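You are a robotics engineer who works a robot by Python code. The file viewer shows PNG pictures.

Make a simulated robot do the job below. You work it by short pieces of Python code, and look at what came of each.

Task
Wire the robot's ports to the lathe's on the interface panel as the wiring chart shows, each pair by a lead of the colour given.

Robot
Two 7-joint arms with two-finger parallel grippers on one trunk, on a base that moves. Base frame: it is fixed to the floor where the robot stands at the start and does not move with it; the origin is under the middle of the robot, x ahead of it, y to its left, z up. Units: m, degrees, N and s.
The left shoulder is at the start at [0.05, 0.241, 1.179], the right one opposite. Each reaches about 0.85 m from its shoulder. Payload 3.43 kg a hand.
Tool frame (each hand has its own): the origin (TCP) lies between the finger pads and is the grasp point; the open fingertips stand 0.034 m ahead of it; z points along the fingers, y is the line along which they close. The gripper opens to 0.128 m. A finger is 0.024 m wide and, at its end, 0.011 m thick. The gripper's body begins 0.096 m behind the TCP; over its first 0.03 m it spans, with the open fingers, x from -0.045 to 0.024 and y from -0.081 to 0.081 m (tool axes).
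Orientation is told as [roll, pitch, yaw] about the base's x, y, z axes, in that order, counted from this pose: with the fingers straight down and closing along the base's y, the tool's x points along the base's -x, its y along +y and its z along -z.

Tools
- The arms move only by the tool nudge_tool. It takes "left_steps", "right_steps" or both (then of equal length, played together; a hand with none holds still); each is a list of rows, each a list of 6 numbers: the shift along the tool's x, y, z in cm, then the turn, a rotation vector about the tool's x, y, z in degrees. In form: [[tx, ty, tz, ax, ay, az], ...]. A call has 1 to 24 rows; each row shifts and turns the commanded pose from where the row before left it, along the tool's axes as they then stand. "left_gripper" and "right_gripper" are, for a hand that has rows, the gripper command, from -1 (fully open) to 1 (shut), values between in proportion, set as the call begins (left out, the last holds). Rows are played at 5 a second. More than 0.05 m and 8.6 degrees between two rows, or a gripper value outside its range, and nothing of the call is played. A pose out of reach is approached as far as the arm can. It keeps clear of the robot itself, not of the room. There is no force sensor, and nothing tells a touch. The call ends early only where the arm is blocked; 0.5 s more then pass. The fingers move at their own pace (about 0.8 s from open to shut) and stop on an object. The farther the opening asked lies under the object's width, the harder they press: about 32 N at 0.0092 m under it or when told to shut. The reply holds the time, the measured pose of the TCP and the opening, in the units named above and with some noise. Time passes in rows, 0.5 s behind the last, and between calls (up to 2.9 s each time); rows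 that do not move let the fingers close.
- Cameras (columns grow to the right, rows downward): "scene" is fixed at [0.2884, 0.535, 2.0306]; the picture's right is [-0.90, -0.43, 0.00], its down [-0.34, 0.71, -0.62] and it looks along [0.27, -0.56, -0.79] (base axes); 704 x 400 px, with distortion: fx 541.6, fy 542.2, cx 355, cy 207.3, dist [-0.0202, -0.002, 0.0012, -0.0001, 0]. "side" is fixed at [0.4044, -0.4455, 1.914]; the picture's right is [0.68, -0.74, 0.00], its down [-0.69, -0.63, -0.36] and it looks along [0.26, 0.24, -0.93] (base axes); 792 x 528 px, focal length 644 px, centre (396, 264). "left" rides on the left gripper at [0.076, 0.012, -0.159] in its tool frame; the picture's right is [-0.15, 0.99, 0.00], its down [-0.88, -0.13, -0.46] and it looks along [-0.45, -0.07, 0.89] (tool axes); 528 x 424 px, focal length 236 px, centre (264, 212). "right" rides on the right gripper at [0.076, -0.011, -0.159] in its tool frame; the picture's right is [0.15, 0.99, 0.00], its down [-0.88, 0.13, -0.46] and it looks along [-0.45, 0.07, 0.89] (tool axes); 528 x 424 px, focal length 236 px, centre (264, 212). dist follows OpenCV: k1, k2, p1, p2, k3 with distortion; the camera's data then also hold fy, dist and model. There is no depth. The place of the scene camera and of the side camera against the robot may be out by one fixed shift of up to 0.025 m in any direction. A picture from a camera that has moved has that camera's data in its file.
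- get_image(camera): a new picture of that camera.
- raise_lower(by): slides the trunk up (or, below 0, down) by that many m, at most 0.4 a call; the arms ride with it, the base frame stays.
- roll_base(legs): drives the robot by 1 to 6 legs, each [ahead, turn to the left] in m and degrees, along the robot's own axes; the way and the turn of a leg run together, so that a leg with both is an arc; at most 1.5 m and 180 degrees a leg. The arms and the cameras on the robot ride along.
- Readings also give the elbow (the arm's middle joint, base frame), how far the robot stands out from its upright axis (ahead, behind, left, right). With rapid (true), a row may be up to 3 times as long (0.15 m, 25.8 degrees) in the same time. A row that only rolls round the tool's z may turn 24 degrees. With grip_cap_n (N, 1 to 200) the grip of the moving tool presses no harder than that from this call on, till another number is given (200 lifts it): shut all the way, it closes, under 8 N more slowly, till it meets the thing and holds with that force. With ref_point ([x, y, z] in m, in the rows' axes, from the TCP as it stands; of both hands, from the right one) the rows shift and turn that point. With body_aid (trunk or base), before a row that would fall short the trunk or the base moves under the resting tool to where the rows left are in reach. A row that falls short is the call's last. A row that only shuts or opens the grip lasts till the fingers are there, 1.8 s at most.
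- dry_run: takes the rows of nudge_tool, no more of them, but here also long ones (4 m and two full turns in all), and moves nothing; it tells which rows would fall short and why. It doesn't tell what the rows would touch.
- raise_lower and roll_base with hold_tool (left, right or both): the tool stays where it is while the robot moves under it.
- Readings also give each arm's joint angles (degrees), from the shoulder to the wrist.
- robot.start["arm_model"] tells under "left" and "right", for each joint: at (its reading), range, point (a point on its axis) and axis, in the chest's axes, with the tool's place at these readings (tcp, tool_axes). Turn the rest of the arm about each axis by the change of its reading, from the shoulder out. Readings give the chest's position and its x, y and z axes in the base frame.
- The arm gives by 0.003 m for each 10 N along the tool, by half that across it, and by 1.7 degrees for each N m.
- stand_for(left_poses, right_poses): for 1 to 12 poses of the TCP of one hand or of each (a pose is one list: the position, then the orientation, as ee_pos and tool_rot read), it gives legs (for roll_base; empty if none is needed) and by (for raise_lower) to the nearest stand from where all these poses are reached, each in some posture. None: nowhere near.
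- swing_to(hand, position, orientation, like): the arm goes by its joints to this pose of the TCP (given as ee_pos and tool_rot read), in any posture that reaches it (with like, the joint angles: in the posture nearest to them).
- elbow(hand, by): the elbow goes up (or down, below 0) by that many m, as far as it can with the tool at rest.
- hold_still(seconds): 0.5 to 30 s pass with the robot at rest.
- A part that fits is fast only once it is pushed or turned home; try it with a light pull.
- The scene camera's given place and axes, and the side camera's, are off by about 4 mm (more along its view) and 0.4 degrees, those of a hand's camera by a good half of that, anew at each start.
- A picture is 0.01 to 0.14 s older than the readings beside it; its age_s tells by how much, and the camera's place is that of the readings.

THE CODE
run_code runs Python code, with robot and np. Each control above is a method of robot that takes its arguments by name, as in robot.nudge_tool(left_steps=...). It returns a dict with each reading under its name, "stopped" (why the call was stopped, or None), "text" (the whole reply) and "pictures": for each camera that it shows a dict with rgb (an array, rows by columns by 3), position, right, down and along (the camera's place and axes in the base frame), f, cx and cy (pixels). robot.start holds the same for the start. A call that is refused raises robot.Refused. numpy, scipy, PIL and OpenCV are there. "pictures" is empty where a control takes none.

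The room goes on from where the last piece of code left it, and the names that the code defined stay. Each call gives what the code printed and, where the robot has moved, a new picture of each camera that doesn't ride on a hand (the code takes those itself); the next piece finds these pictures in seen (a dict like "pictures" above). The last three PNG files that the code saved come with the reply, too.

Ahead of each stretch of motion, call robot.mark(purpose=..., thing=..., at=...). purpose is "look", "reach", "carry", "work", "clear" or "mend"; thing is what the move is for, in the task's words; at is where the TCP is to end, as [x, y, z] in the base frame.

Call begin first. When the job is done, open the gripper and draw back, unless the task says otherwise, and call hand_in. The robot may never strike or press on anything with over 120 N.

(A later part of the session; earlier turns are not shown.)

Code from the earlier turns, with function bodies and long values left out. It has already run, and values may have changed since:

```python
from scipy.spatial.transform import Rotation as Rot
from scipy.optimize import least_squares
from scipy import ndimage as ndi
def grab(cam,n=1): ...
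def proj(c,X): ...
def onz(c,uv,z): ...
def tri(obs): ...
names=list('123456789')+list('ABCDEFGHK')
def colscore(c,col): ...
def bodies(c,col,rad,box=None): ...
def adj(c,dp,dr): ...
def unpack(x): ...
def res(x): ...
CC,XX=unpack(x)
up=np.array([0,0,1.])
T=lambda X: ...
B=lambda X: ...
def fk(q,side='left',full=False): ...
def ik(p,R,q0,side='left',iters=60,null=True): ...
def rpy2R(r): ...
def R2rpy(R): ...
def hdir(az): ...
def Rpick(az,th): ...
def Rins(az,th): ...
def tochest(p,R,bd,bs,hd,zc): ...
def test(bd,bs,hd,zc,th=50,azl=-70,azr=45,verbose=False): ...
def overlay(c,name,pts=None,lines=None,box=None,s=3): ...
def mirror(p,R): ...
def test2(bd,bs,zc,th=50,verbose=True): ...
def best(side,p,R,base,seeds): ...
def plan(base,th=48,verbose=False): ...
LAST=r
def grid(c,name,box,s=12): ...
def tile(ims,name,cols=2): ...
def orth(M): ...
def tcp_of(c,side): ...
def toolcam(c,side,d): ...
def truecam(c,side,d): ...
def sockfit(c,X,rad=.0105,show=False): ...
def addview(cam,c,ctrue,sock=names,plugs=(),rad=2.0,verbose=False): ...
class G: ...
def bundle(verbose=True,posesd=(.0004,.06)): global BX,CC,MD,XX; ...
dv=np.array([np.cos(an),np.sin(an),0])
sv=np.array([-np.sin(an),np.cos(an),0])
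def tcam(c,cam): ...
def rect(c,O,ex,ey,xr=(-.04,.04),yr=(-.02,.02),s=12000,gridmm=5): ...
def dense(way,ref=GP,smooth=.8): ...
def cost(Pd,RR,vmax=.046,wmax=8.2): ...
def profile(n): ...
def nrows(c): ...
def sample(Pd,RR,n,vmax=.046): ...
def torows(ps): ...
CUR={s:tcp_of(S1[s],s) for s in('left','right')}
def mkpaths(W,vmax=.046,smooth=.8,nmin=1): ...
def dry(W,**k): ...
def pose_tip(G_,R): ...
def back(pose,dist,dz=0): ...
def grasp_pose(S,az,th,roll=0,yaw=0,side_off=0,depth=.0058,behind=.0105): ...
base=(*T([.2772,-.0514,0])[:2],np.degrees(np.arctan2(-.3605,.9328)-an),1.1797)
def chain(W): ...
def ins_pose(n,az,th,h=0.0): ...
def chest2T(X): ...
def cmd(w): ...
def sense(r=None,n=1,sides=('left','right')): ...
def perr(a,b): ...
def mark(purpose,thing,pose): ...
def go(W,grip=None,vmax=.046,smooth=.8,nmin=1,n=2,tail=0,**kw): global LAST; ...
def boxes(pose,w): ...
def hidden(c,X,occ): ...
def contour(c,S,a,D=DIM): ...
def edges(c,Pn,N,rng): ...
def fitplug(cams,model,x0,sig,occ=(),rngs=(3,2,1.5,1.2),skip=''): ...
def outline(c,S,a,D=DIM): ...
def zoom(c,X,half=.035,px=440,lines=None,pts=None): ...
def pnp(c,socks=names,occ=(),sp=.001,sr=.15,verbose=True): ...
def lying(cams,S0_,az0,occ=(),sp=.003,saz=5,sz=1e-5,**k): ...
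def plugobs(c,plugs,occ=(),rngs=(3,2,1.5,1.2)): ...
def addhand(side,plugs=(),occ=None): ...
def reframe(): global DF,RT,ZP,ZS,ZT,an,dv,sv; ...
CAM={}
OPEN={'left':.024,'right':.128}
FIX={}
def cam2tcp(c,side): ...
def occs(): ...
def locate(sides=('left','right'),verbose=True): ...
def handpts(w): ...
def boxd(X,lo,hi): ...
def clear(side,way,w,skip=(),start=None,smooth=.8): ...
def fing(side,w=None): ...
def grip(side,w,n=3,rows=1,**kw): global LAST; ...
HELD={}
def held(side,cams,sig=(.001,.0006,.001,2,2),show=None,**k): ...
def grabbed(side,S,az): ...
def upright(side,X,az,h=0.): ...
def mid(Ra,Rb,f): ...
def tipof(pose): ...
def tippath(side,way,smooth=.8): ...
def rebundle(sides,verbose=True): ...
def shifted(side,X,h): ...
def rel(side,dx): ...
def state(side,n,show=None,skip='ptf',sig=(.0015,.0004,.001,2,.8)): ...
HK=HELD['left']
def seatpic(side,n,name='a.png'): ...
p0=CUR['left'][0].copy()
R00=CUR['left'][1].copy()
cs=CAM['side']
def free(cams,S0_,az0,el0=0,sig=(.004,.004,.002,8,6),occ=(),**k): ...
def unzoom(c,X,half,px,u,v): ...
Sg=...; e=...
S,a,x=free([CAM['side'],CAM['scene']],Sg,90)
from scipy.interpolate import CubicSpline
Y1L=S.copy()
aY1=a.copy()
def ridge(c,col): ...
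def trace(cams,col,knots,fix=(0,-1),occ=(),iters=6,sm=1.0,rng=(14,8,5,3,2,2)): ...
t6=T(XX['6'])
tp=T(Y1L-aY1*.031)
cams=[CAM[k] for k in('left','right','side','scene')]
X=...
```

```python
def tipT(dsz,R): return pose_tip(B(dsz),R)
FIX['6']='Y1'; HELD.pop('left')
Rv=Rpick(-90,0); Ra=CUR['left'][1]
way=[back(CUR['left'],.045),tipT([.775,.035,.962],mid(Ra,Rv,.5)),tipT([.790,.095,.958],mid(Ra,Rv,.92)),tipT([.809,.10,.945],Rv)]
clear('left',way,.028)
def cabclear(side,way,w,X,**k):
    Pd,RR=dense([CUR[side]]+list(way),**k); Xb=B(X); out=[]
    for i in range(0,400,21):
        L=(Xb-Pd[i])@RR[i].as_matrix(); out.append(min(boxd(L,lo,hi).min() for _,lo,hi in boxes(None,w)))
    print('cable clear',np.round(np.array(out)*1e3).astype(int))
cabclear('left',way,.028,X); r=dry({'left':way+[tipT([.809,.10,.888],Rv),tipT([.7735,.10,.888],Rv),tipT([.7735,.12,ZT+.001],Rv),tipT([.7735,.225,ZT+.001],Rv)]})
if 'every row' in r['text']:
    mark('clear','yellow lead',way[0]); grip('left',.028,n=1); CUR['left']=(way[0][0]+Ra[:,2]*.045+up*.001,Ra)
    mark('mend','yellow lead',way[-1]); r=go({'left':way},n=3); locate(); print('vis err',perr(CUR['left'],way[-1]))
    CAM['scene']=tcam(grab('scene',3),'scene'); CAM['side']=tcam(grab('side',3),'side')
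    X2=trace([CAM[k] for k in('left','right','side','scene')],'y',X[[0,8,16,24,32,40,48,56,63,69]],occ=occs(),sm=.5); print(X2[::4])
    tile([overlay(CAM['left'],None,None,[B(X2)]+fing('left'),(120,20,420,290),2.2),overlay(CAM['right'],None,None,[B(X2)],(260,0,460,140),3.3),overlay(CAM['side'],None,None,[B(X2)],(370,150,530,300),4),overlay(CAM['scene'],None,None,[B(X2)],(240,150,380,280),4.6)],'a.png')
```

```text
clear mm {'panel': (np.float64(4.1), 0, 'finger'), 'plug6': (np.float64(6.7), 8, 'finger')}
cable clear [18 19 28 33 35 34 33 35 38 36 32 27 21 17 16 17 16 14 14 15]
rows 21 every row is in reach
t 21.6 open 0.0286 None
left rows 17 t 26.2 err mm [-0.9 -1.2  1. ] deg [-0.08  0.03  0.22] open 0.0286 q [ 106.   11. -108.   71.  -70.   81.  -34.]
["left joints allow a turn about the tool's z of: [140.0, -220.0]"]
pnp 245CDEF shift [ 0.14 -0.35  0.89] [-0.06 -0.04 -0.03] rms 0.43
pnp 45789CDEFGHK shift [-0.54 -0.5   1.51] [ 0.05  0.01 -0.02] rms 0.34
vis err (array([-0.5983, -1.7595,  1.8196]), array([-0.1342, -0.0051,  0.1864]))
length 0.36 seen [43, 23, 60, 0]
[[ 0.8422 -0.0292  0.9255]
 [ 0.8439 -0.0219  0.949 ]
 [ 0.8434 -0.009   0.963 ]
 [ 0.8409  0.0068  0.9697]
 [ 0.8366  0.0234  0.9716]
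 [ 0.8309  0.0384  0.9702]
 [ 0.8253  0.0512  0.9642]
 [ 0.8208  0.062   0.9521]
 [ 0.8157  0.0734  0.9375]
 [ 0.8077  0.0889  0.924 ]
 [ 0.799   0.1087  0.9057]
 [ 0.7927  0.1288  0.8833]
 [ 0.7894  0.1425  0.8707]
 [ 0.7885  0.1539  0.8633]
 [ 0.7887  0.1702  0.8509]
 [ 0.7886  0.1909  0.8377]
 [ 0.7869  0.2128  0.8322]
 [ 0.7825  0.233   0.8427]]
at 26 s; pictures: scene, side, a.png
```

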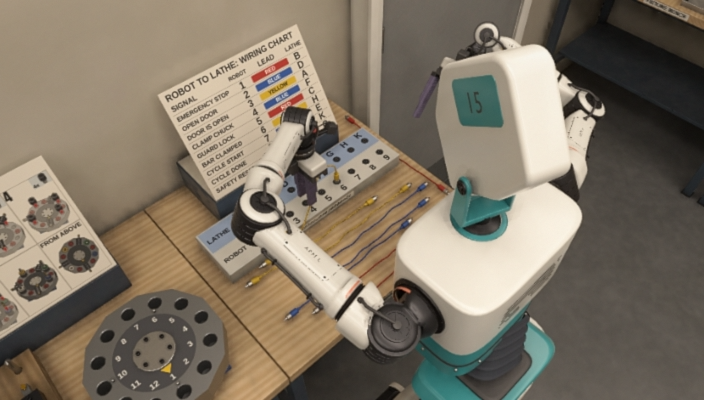

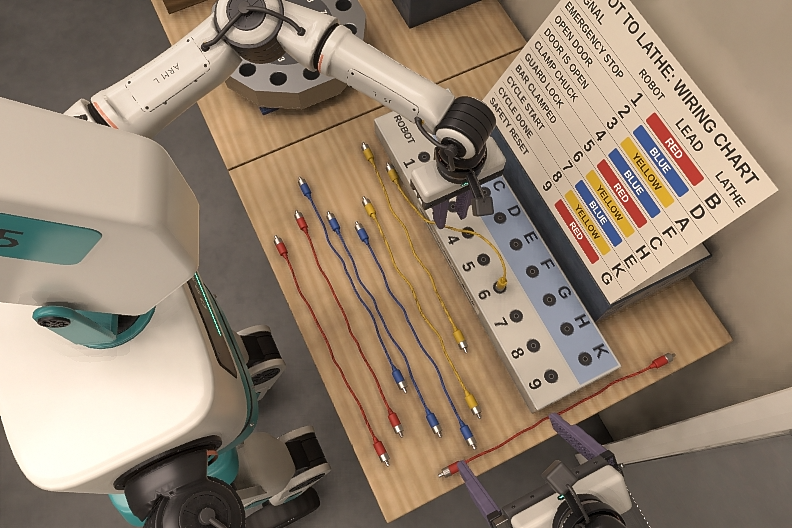

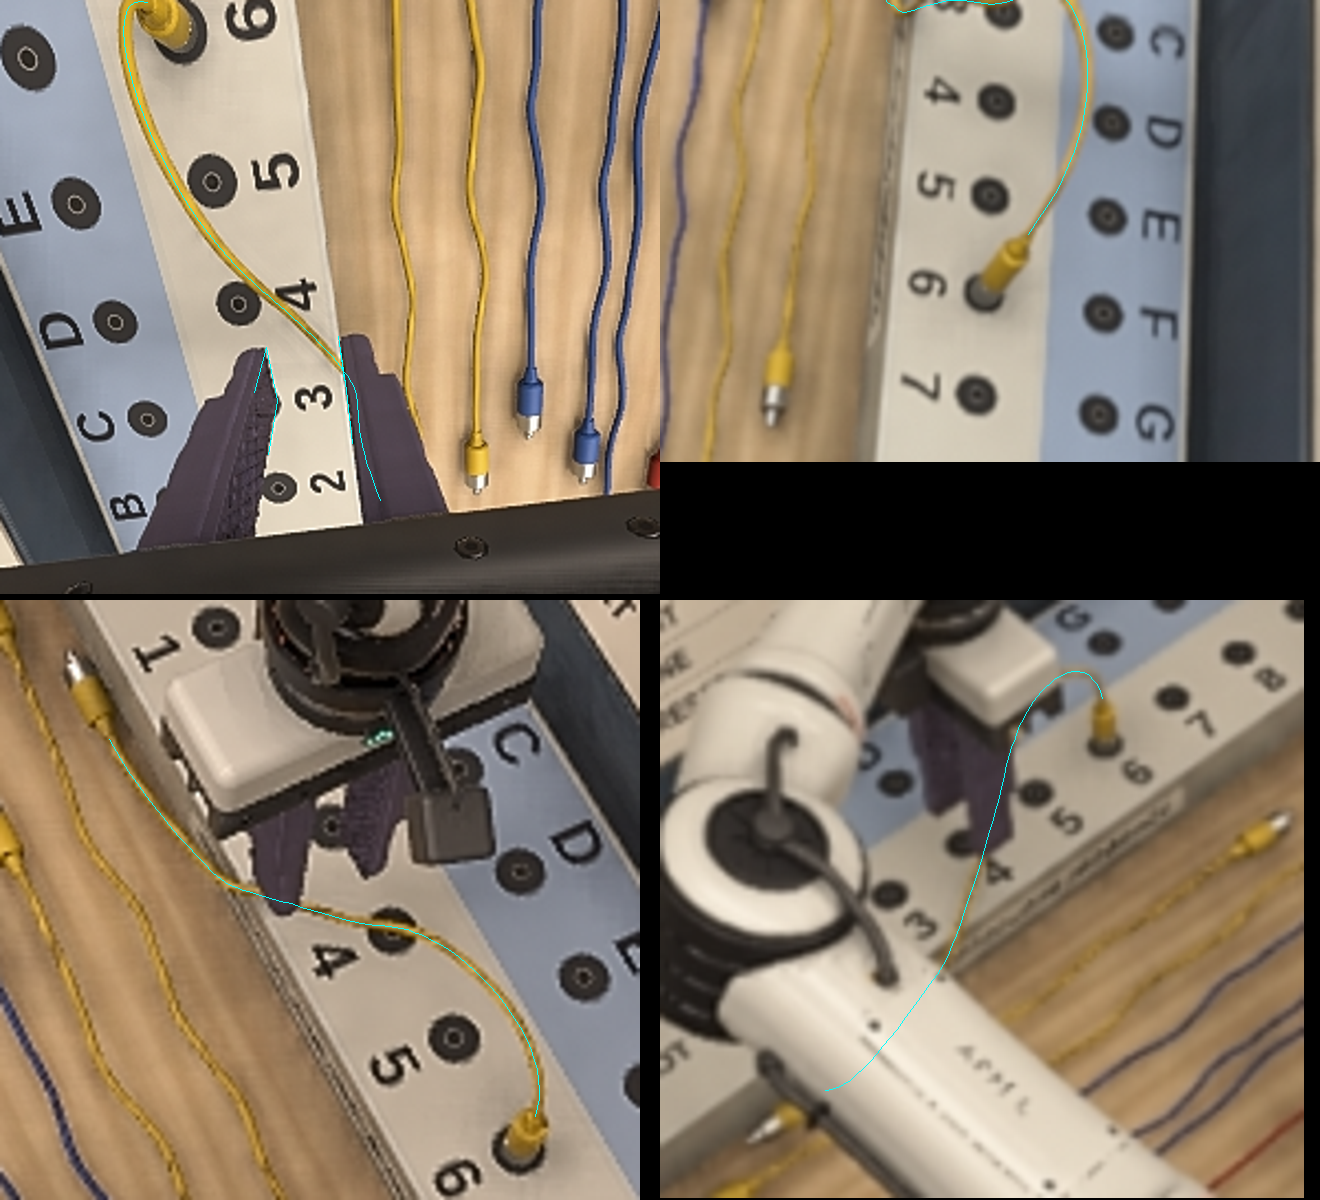

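```python
way=[tipT([.802,.10,.925],Rv),tipT([.802,.10,.889],Rv)]
mark('mend','yellow lead',tipT([.7735,.225,ZT+.001],Rv))
r=go({'left':way},vmax=.02,smooth=.3,n=1); locate(); print('vis err',perr(CUR['left'],way[-1]))
way=[tipT([.7725,.10,.889],Rv),tipT([.7725,.115,ZT+.003],Rv)]
clear('left',way,.012,smooth=.3)
r=go({'left':way},{'left':.012},vmax=.014,smooth=.3,n=3); OPEN['left']=r['left_opening']; locate(); print('vis err',perr(CUR['left'],way[-1]),T(tipof(CUR['left'])),ZT)
CAM['side']=tcam(grab('side',3),'side')
tile([overlay(CAM['left'],None,None,fing('left'),(170,70,370,280),3.3),overlay(CAM['side'],None,None,None,(350,130,520,300),3.9)],'a.png')
```

```text
left rows 4 t 27.3 err mm [ 0.1  1.  -0.6] deg [-0.04 -0.08  0.25] open 0.0286 q [ 102.   11. -112.   74.  -73.   74.  -32.]
["left joints allow a turn about the tool's z of: [140.0, -220.0]"]
pnp 45CDEF shift [ 0.17 -1.05  0.5 ] [-0.13  0.02 -0.08] rms 0.62
pnp 45789CDEFGHK shift [-0.48 -0.55  1.49] [ 0.06  0.02 -0.02] rms 0.36
vis err (array([ 0.2729, -0.4062, -0.307 ]), array([-0.166 , -0.0543,  0.1682]))
clear mm {'table': (np.float64(3.0), 399, 'finger'), 'panel': (np.float64(0.7), 152, 'finger')}
STOPPED clock: 29.4
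left_ee_pos: [0.7689, -0.1882, 0.9186]
left_tool_rot: [-3.8, 1.3, 68.1]
left_opening: 0.0116
left_joint angles: [103.1, 15.5, -112.9, 84.5, -77.9, 69.6, -25.5]
left_elbow: [0.7103, 0.1085, 1.2391]
right_ee_pos: [0.5522, -0.5128, 1.0579]
right_tool_rot: [0.0, 35.1, -111.4]
right_opening: 0.1278
right_joint angles: [59.3, 72.0, -38.2, 95.2, -64.0, 99.0, -62.8]
right_elbow: [0.2271, -0.6017, 1.1336]
left joints allow a turn about the tool's z of: [140.0, -210.0]
trunk travel left (down, up): [-0.35, 0.051]
robot x, y, heading: [0.2784, -0.0477, -21.1]
stands out: [0.565, 0.28, 0.375, 0.596]
chest position: [0.2779, -0.0526, 1.1783]
chest axes: [[0.9327, -0.3606, 0.0002], [0.3606, 0.9327, 0.0001], [-0.0003, -0.0001, 1.0]]
stopped in row 7 (left hand): the arm was blocked; the commanded pose is now the measured one
left rows 7 t 29.4 err mm [11.5 -9.1 41.5] deg [-1.47 -3.87 -0.41] open 0.0116 q [ 103.   16. -113.   84.  -78.   70.  -26.]
["left joints allow a turn about the tool's z of: [140.0, -210.0]", 'stopped in row 7 (left hand): the arm was blocked; the commanded pose is now the measured one']
pnp 45CDEF shift [ 0.18 -2.46  1.53] [-0.06  0.03 -0.09] rms 0.67
pnp 45789CDEFGHK shift [-0.09 -0.69  0.93] [-0.04 -0.01  0.02] rms 0.39
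vis err (array([ 11.6623, -11.8035,  42.9177]), array([-1.5313, -3.8338, -0.4968])) [0.7864 0.1023 0.8852] 0.8391657499698244
at 29 s; pictures: scene, side, a.png
```

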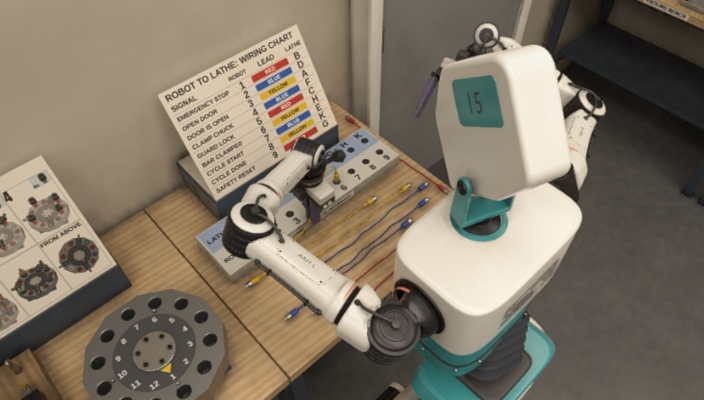

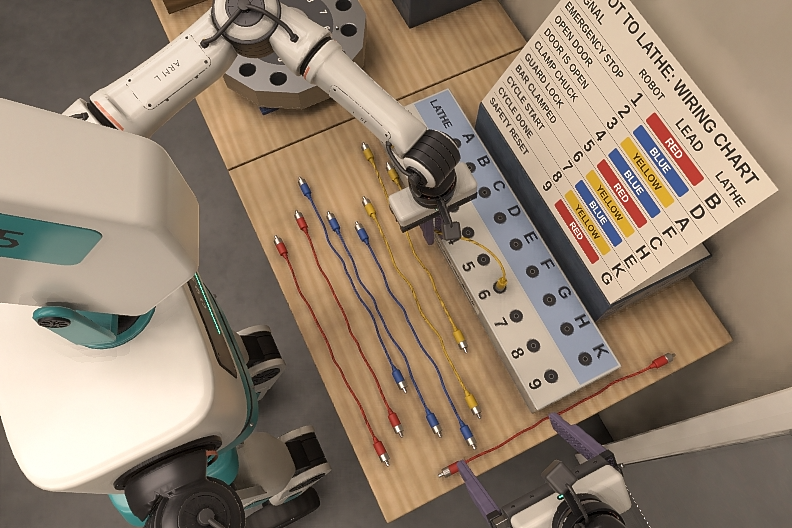

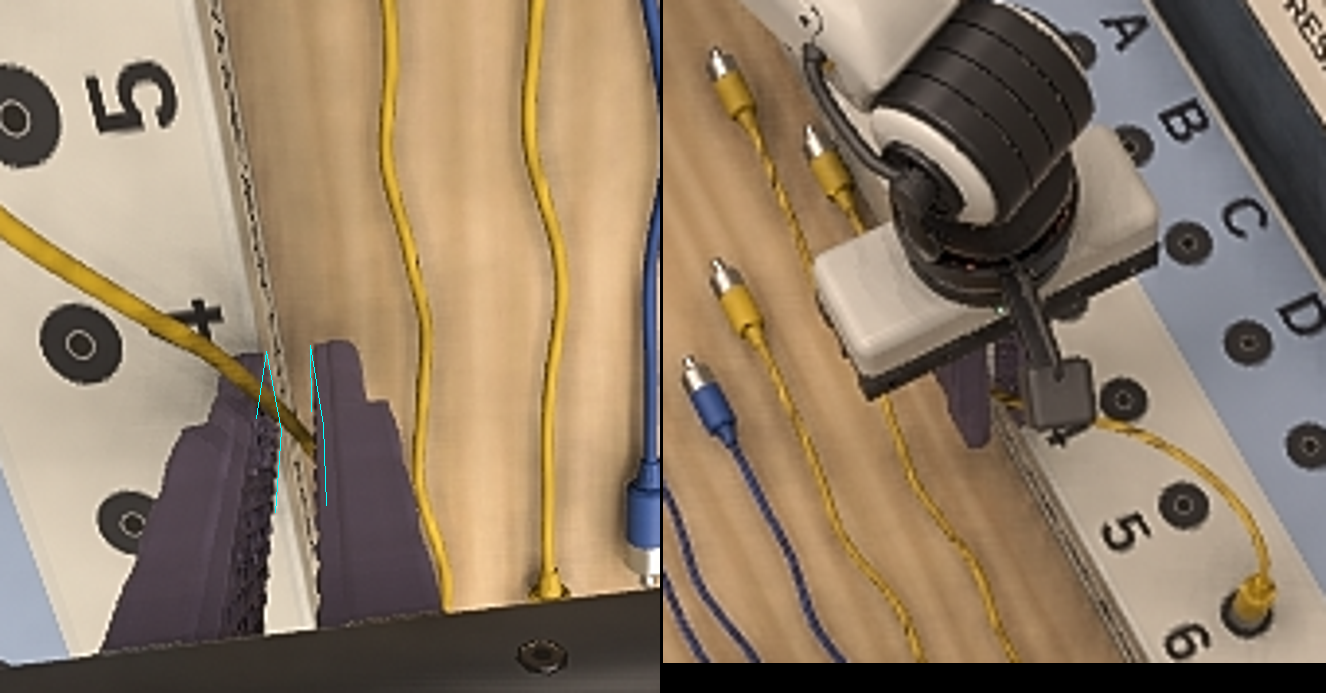

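```python
G0=T(tipof(CUR['left']))
way=[tipT(G0+[0,0,.005],CUR['left'][1]),tipT([.7715,.102,.890],Rv)]
mark('mend','yellow lead',way[-1])
r=go({'left':way},vmax=.008,smooth=.05,n=3); locate(); print('vis err',perr(CUR['left'],way[-1]),T(tipof(CUR['left'])),ZT)
CAM['side']=tcam(grab('side',3),'side'); c=pnp(CAM['side'],[n for n in names if n not in FIX],occs(),sp=.003,sr=.001)
tile([overlay(CAM['left'],None,None,fing('left'),(170,70,370,280),3.3),overlay(CAM['side'],None,None,None,(350,130,520,300),3.9)],'a.png')
```

```text
left rows 4 t 31.3 err mm [ 0.6  2.2 -1.9] deg [0.19 0.57 0.16] open 0.0122 q [ 103.   14. -112.   82.  -74.   74.  -27.]
["left joints allow a turn about the tool's z of: [140.0, -210.0]"]
pnp 345CDEF shift [ 0.23 -2.15  0.84] [-0.1   0.02 -0.02] rms 0.65
pnp 45789CDEFGHK shift [-0.17 -0.8   0.95] [-0.03 -0.01  0.01] rms 0.36
vis err (array([ 0.7937, -0.2151, -1.2435]), array([0.0903, 0.5963, 0.1363])) [0.7719 0.1018 0.8888] 0.8391657499698244
pnp 45789CDEFGHK shift [-0.1  -0.08  0.39] [-0.  0.  0.] rms 0.29
at 31 s; pictures: scene, side, a.png
```

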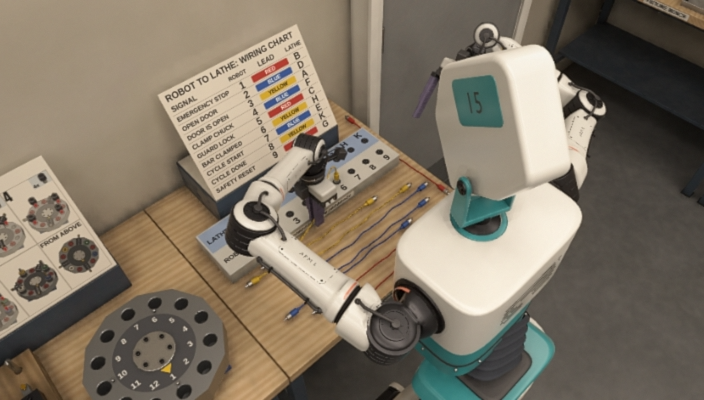

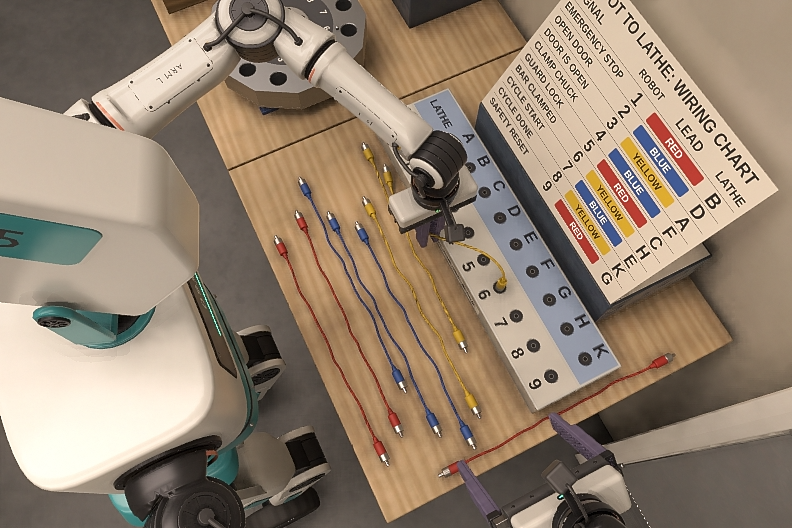

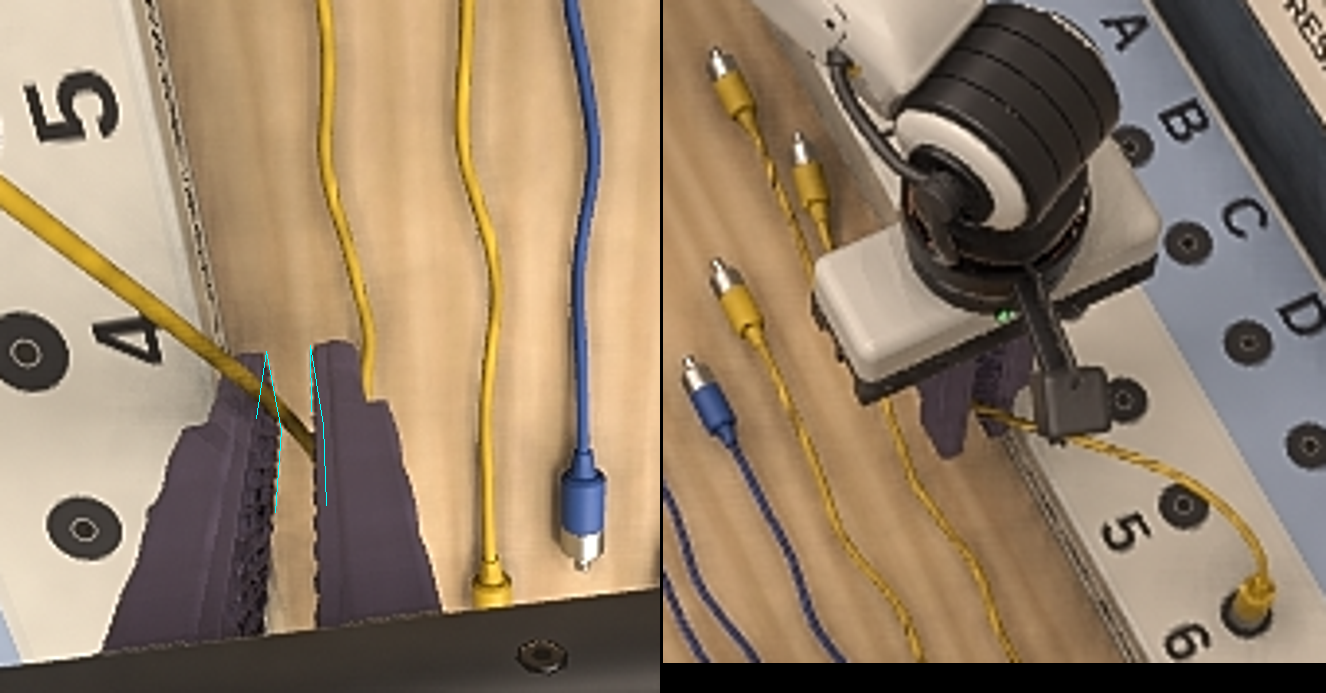

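```python
def pix(box,s,u,v): return np.array([box[0]+u/s-.5,box[1]+v/s-.5])
uv=pix((350,130),3.9,808-663,163); Sg=onz(CAM['side'],uv,ZP+.004); print(T(Sg))
CAM['scene']=tcam(grab('scene',4),'scene')
S,a,x=free([CAM['side']],onz(CAM['side'],uv,ZP+.001),75,sig=(.004,.004,.0005,8,2))
im=rect(CAM['side'],B([.765,.24,ZP]),-sv,-dv,(-.11,.11),(-.06,.07),6000,10); im.save('a.png')
zoom(CAM['scene'],S,.08,800,lines=outline(CAM['scene'],S,a)).save('b.png')
```

```text
[0.7756 0.2696 0.8502]
plug [ 0.7751  0.2678  0.8471 72.6318 -1.9375] n 44 38 sd [0.0003 0.0004 0.0005 1.2376 1.73  ]
at 31 s; pictures: a.png, b.png
```

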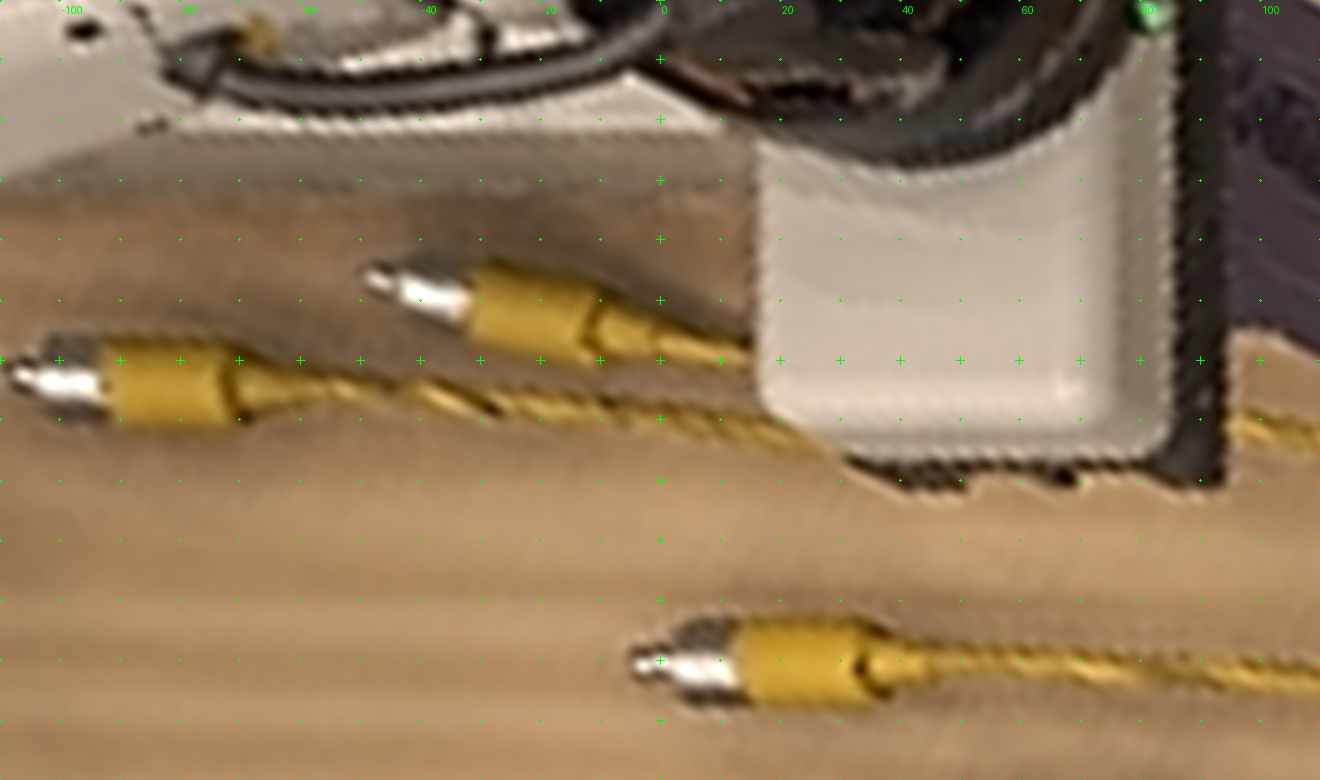

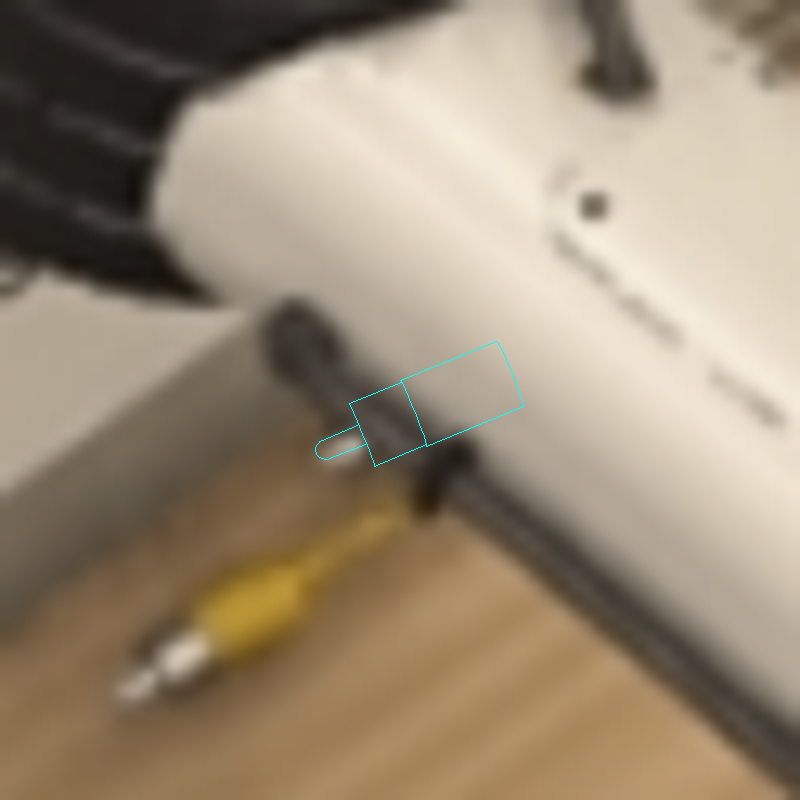

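```python
FL=np.diag([-1.,-1,1])
def grasp_flip(*a,**k):
    p,R=grasp_pose(*a,**k); return (p,R@FL)
Sx=B([.768,.262,ZP])
for th in(45,40):
    gf=grasp_flip(Sx,82,th)
    for azi in(-15,-30):
        Ri=Rins(azi,th)@FL; Hh=pose_tip(XX['H']+up*.035,Ri)
        print(th,azi,np.round(ik(*tochest(*gf,*base),LAST['left_joint angles'],'left')[0]),np.round(ik(*tochest(*Hh,*base),[90,0,-100,60,-100,50,40],'left')[0]))
        chain({'left':[tipT([.77,.11,ZT+.002],Rv),tipT([.765,.205,ZT+.002],Rv),gf,back(gf,0,.05),tipT([.78,.08,.97],mid(gf[1],Ri,.5)),Hh,back(Hh,0,-.03)]})
rect(CAM['left'],B([.76,.09,ZT+.002]),-sv,-dv,(-.07,.07),(-.04,.05),9000,5).save('a.png')
```

```text
45 -15 [  94.    6. -123.   81.  -98.  100.  -24.] [  88.  -17. -103.   57. -129.   60.   75.]
every row is in reach
45 -30 [  94.    6. -123.   81.  -98.  100.  -24.] [  87.   -8. -100.   64. -127.   50.   59.]
every row is in reach
40 -15 [  95.   10. -121.   84.  -99.   97.  -25.] [  88.  -16. -106.   62. -136.   59.   83.]
every row is in reach
40 -30 [  95.   10. -121.   84.  -99.   97.  -25.] [  86.   -6. -102.   69. -136.   48.   68.]
every row is in reach
at 31 s; pictures: scene, side, a.png
```

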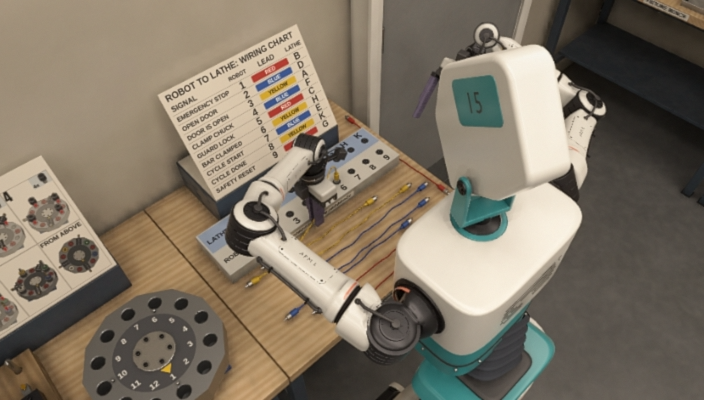

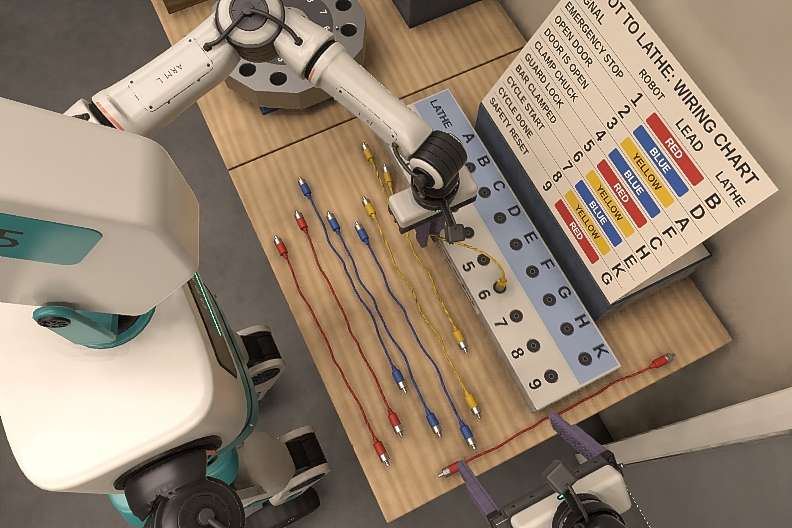

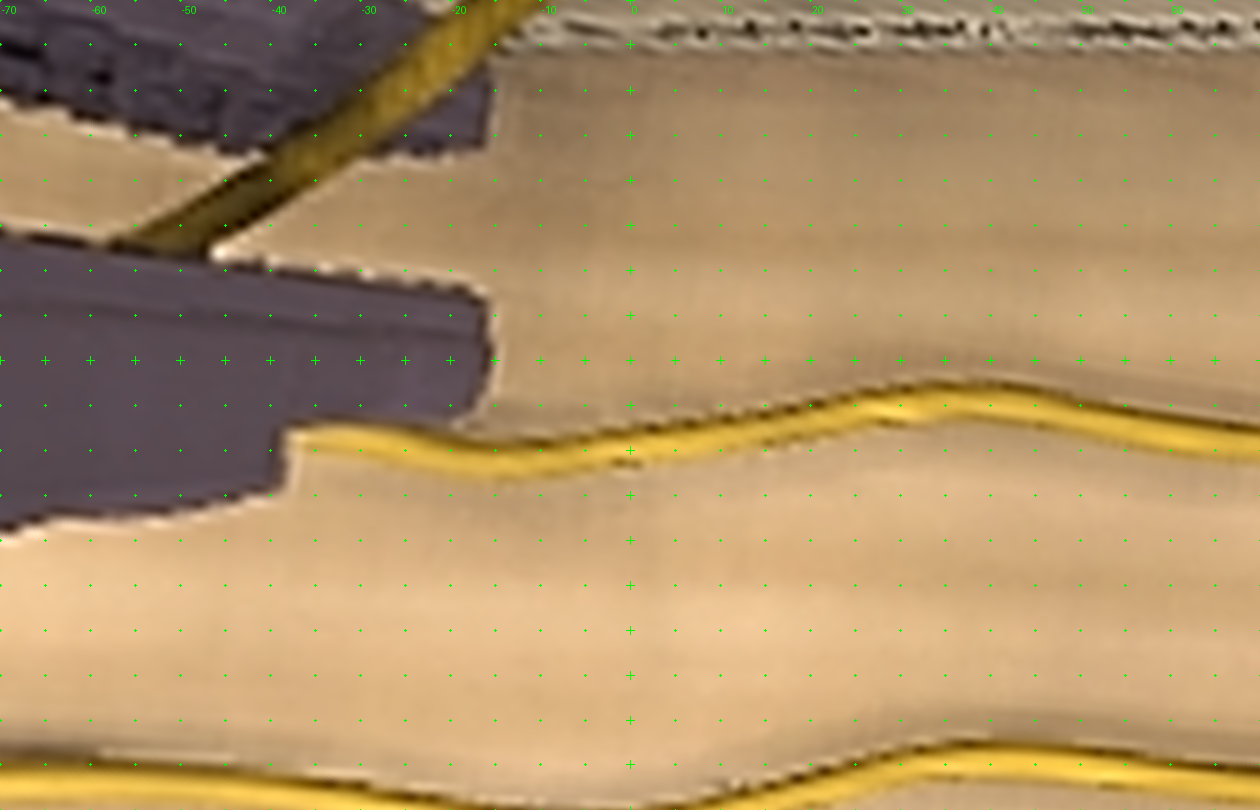

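```python
Rv2=Rot.from_rotvec(-sv*np.radians(2)).as_matrix()@Rv; print(T(Rv2[:,2]))
way=[tipT([.7715,.104,ZT+.0028],Rv2)]
clear('left',way,.0122)
mark('mend','yellow lead',way[-1])
r=go({'left':way},vmax=.010,n=3); locate(); print('vis err',perr(CUR['left'],way[-1]),T(tipof(CUR['left'])),ZT)
CAM['side']=tcam(grab('side',3),'side')
tile([overlay(CAM['left'],None,None,fing('left'),(170,70,370,280),3.3),overlay(CAM['side'],None,None,None,(350,130,520,300),3.9)],'a.png')
```

```text
[ 0.0349 -0.     -0.9994]
clear mm {'table': (np.float64(2.2), 399, 'finger'), 'panel': (np.float64(3.8), 399, 'finger')}
left rows 7 t 33.0 err mm [-1.3  1.3 -1.2] deg [0.04 0.24 0.18] open 0.0122 q [  99.   14. -115.   84.  -80.   68.  -23.]
["left joints allow a turn about the tool's z of: [150.0, -210.0]"]
pnp 345CDE shift [ 0.39 -1.84  0.7 ] [ 0.05  0.04 -0.01] rms 0.61
pnp 45789CDEFGHK shift [-0.04 -0.81  0.92] [-0.03 -0.    0.01] rms 0.3
vis err (array([-0.9665, -0.4065, -0.4051]), array([0.0955, 0.278 , 0.17  ])) [0.7704 0.1037 0.8416] 0.8391657499698244
at 33 s; pictures: scene, side, a.png
```

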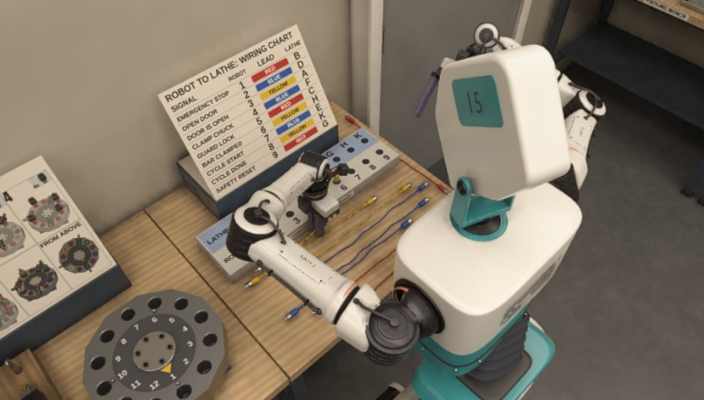

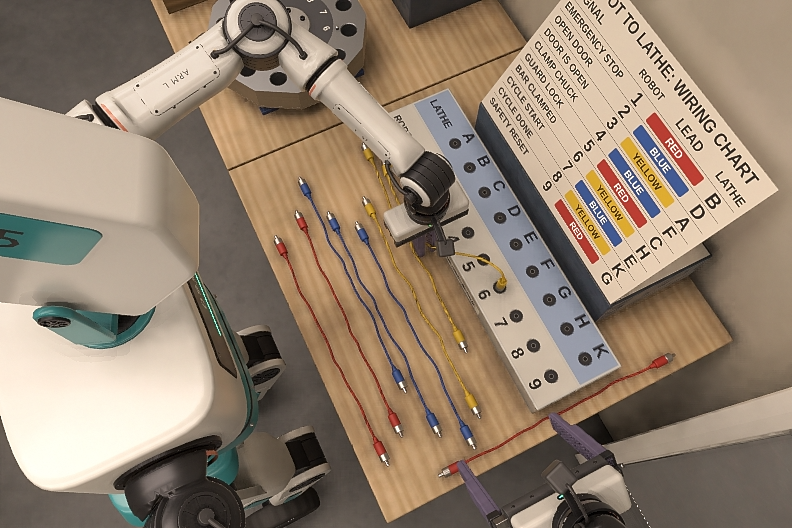

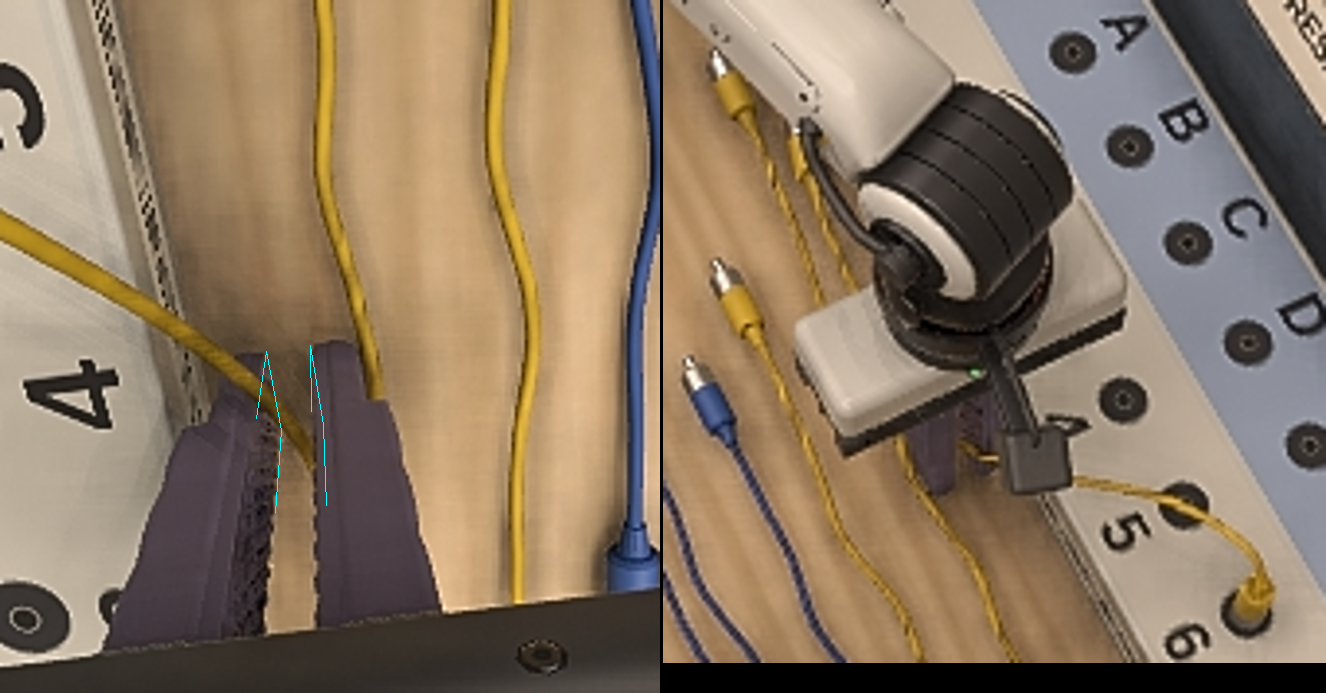

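```python
way=[tipT([.7675,.125,ZT+.002],Rv2),tipT([.7665,.205,ZT+.002],Rv2)]
clear('left',way,.018)
mark('mend','yellow lead',way[-1])
r=go({'left':way},{'left':.018},vmax=.016,n=3); OPEN['left']=r['left_opening']; locate(); print('vis err',perr(CUR['left'],way[-1]),T(tipof(CUR['left'])),ZT)
CAM['side']=tcam(grab('side',3),'side'); CAM['scene']=tcam(grab('scene',3),'scene')
tile([overlay(CAM['left'],None,None,fing('left'),(170,70,370,280),3.3),overlay(CAM['side'],None,None,None,(330,110,500,280),3.9),overlay(CAM['scene'],None,None,None,(220,200,340,320),5.5)],'a.png')
```

```text
clear mm {'table': (np.float64(1.3), 399, 'finger'), 'panel': (np.float64(2.8), 8, 'finger')}
left rows 8 t 35.2 err mm [-0.8  2.   0.6] deg [-0.11 -0.47 -0.2 ] open 0.0177 q [ 102.   30. -119.   95.  -83.   65.  -30.]
["left joints allow a turn about the tool's z of: [140.0, -210.0]"]
pnp 234ABC shift [ 1.54 -1.41 -0.  ] [-0.05  0.11  0.04] rms 0.39
pnp 45789CDEFGHK shift [-0.07 -0.74  0.91] [-0.03 -0.    0.02] rms 0.33
vis err (array([0.4052, 0.4792, 0.5364]), array([-0.1612, -0.3617, -0.1611])) [0.7671 0.2054 0.8417] 0.8391657499698244
at 35 s; pictures: scene, side, a.png
```

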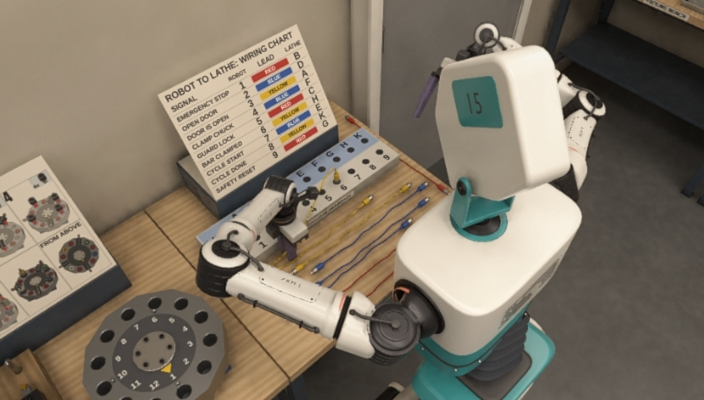

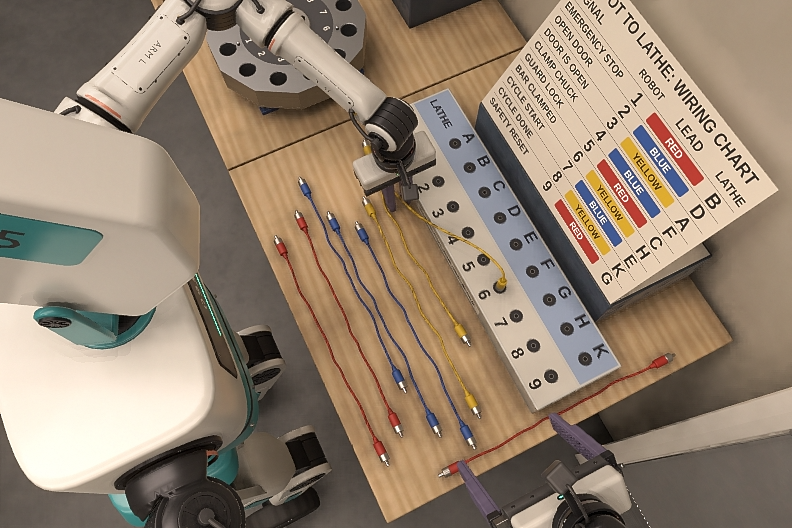

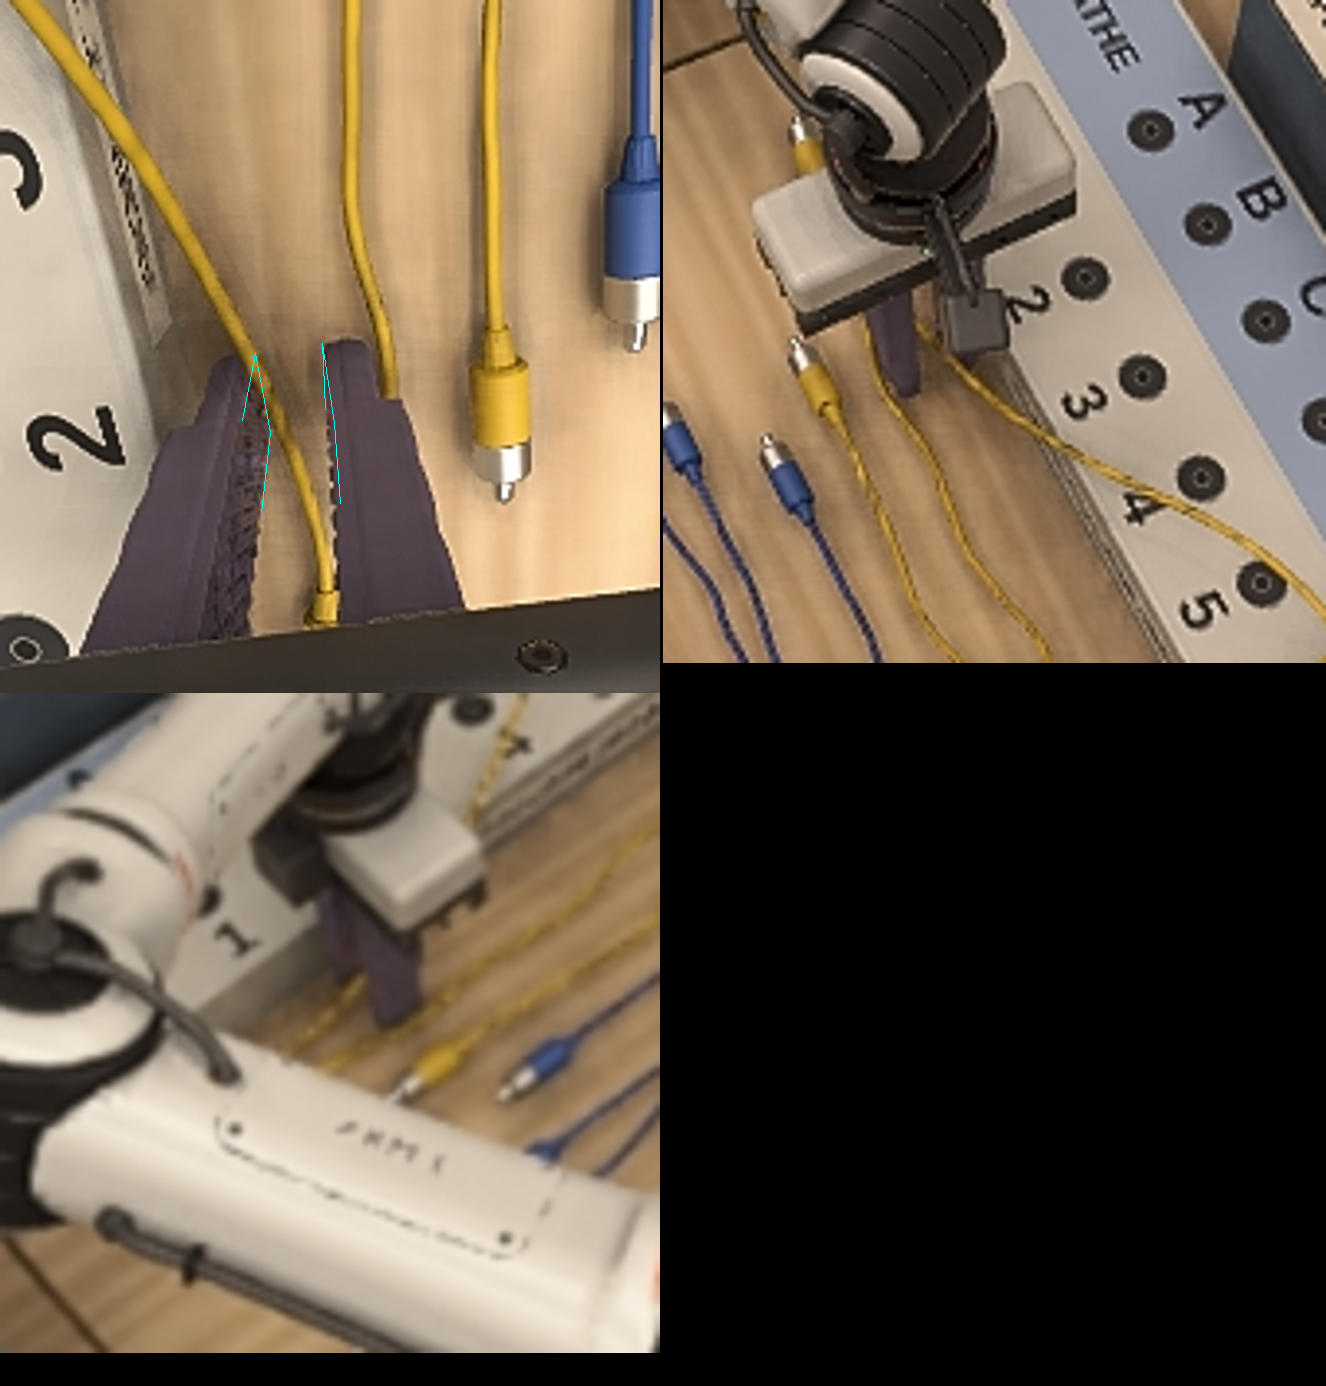

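```python
print('relief end',T(onz(CAM['left'],pix((170,70),3.3,320,592),ZP)),'body rear',T(onz(CAM['left'],pix((170,70),3.3,320,622),ZP+.004)))
def lowpose(d,s,h,th,az=90,roll=-2):
    """flipped hand, its lower fingertip corner at (d,s), h above the table"""
    R=Rot.from_rotvec(hdir(az)*np.radians(roll)).as_matrix()@Rpick(az,th)@FL
    return (B([d,s,ZT+h])-R@np.array([.0115,0,.034]),R)
print(T(lowpose(.76,.25,.002,0)[1][:,2]))
way=[lowpose(.761,.207,.0021,0),lowpose(.760,.245,.0021,0),lowpose(.760,.252,.0021,14,88),lowpose(.759,.256,.0021,30,85,-3)]
clear('left',way,.034,smooth=.3)
mark('mend','yellow lead',way[-1])
r=go({'left':way},{'left':.034},vmax=.016,smooth=.3,n=3); OPEN['left']=r['left_opening']; locate(); print('vis err',perr(CUR['left'],way[-1]),T(tipof(CUR['left'])),ZT)
CAM['side']=tcam(grab('side',3),'side'); CAM['scene']=tcam(grab('scene',3),'scene')
tile([overlay(CAM['left'],None,None,fing('left'),(190,110,350,270),4.1),overlay(CAM['side'],None,None,None,(320,100,450,230),5),overlay(CAM['scene'],None,None,None,(220,200,340,320),5.5)],'a.png')
```

```text
relief end [0.7698 0.2686 0.8462] body rear [0.7708 0.2766 0.8502]
[ 0.0349 -0.     -0.9994]
clear mm {'table': (np.float64(0.4), 399, 'finger'), 'panel': (np.float64(-0.9), 0, 'finger')}
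left rows 9 t 37.5 err mm [-1.8  0.4 -0.6] deg [ 0.03  0.02 -0.06] open 0.0336 q [ 104.   15. -128.   92.  -91.   83.  -20.]
["left joints allow a turn about the tool's z of: [150.0, -190.0]"]
pnp 12AB shift [ 1.66 -1.86  0.63] [ 0.03 -0.06 -0.  ] rms 0.21
pnp 45789CDEFGHK shift [-0.01 -0.84  0.92] [-0.03  0.01  0.01] rms 0.37
vis err (array([-0.0707, -1.409 ,  0.0909]), array([ 0.0519, -0.0388, -0.0672])) [0.7595 0.2646 0.8471] 0.8391657499698244
at 38 s; pictures: scene, side, a.png
```

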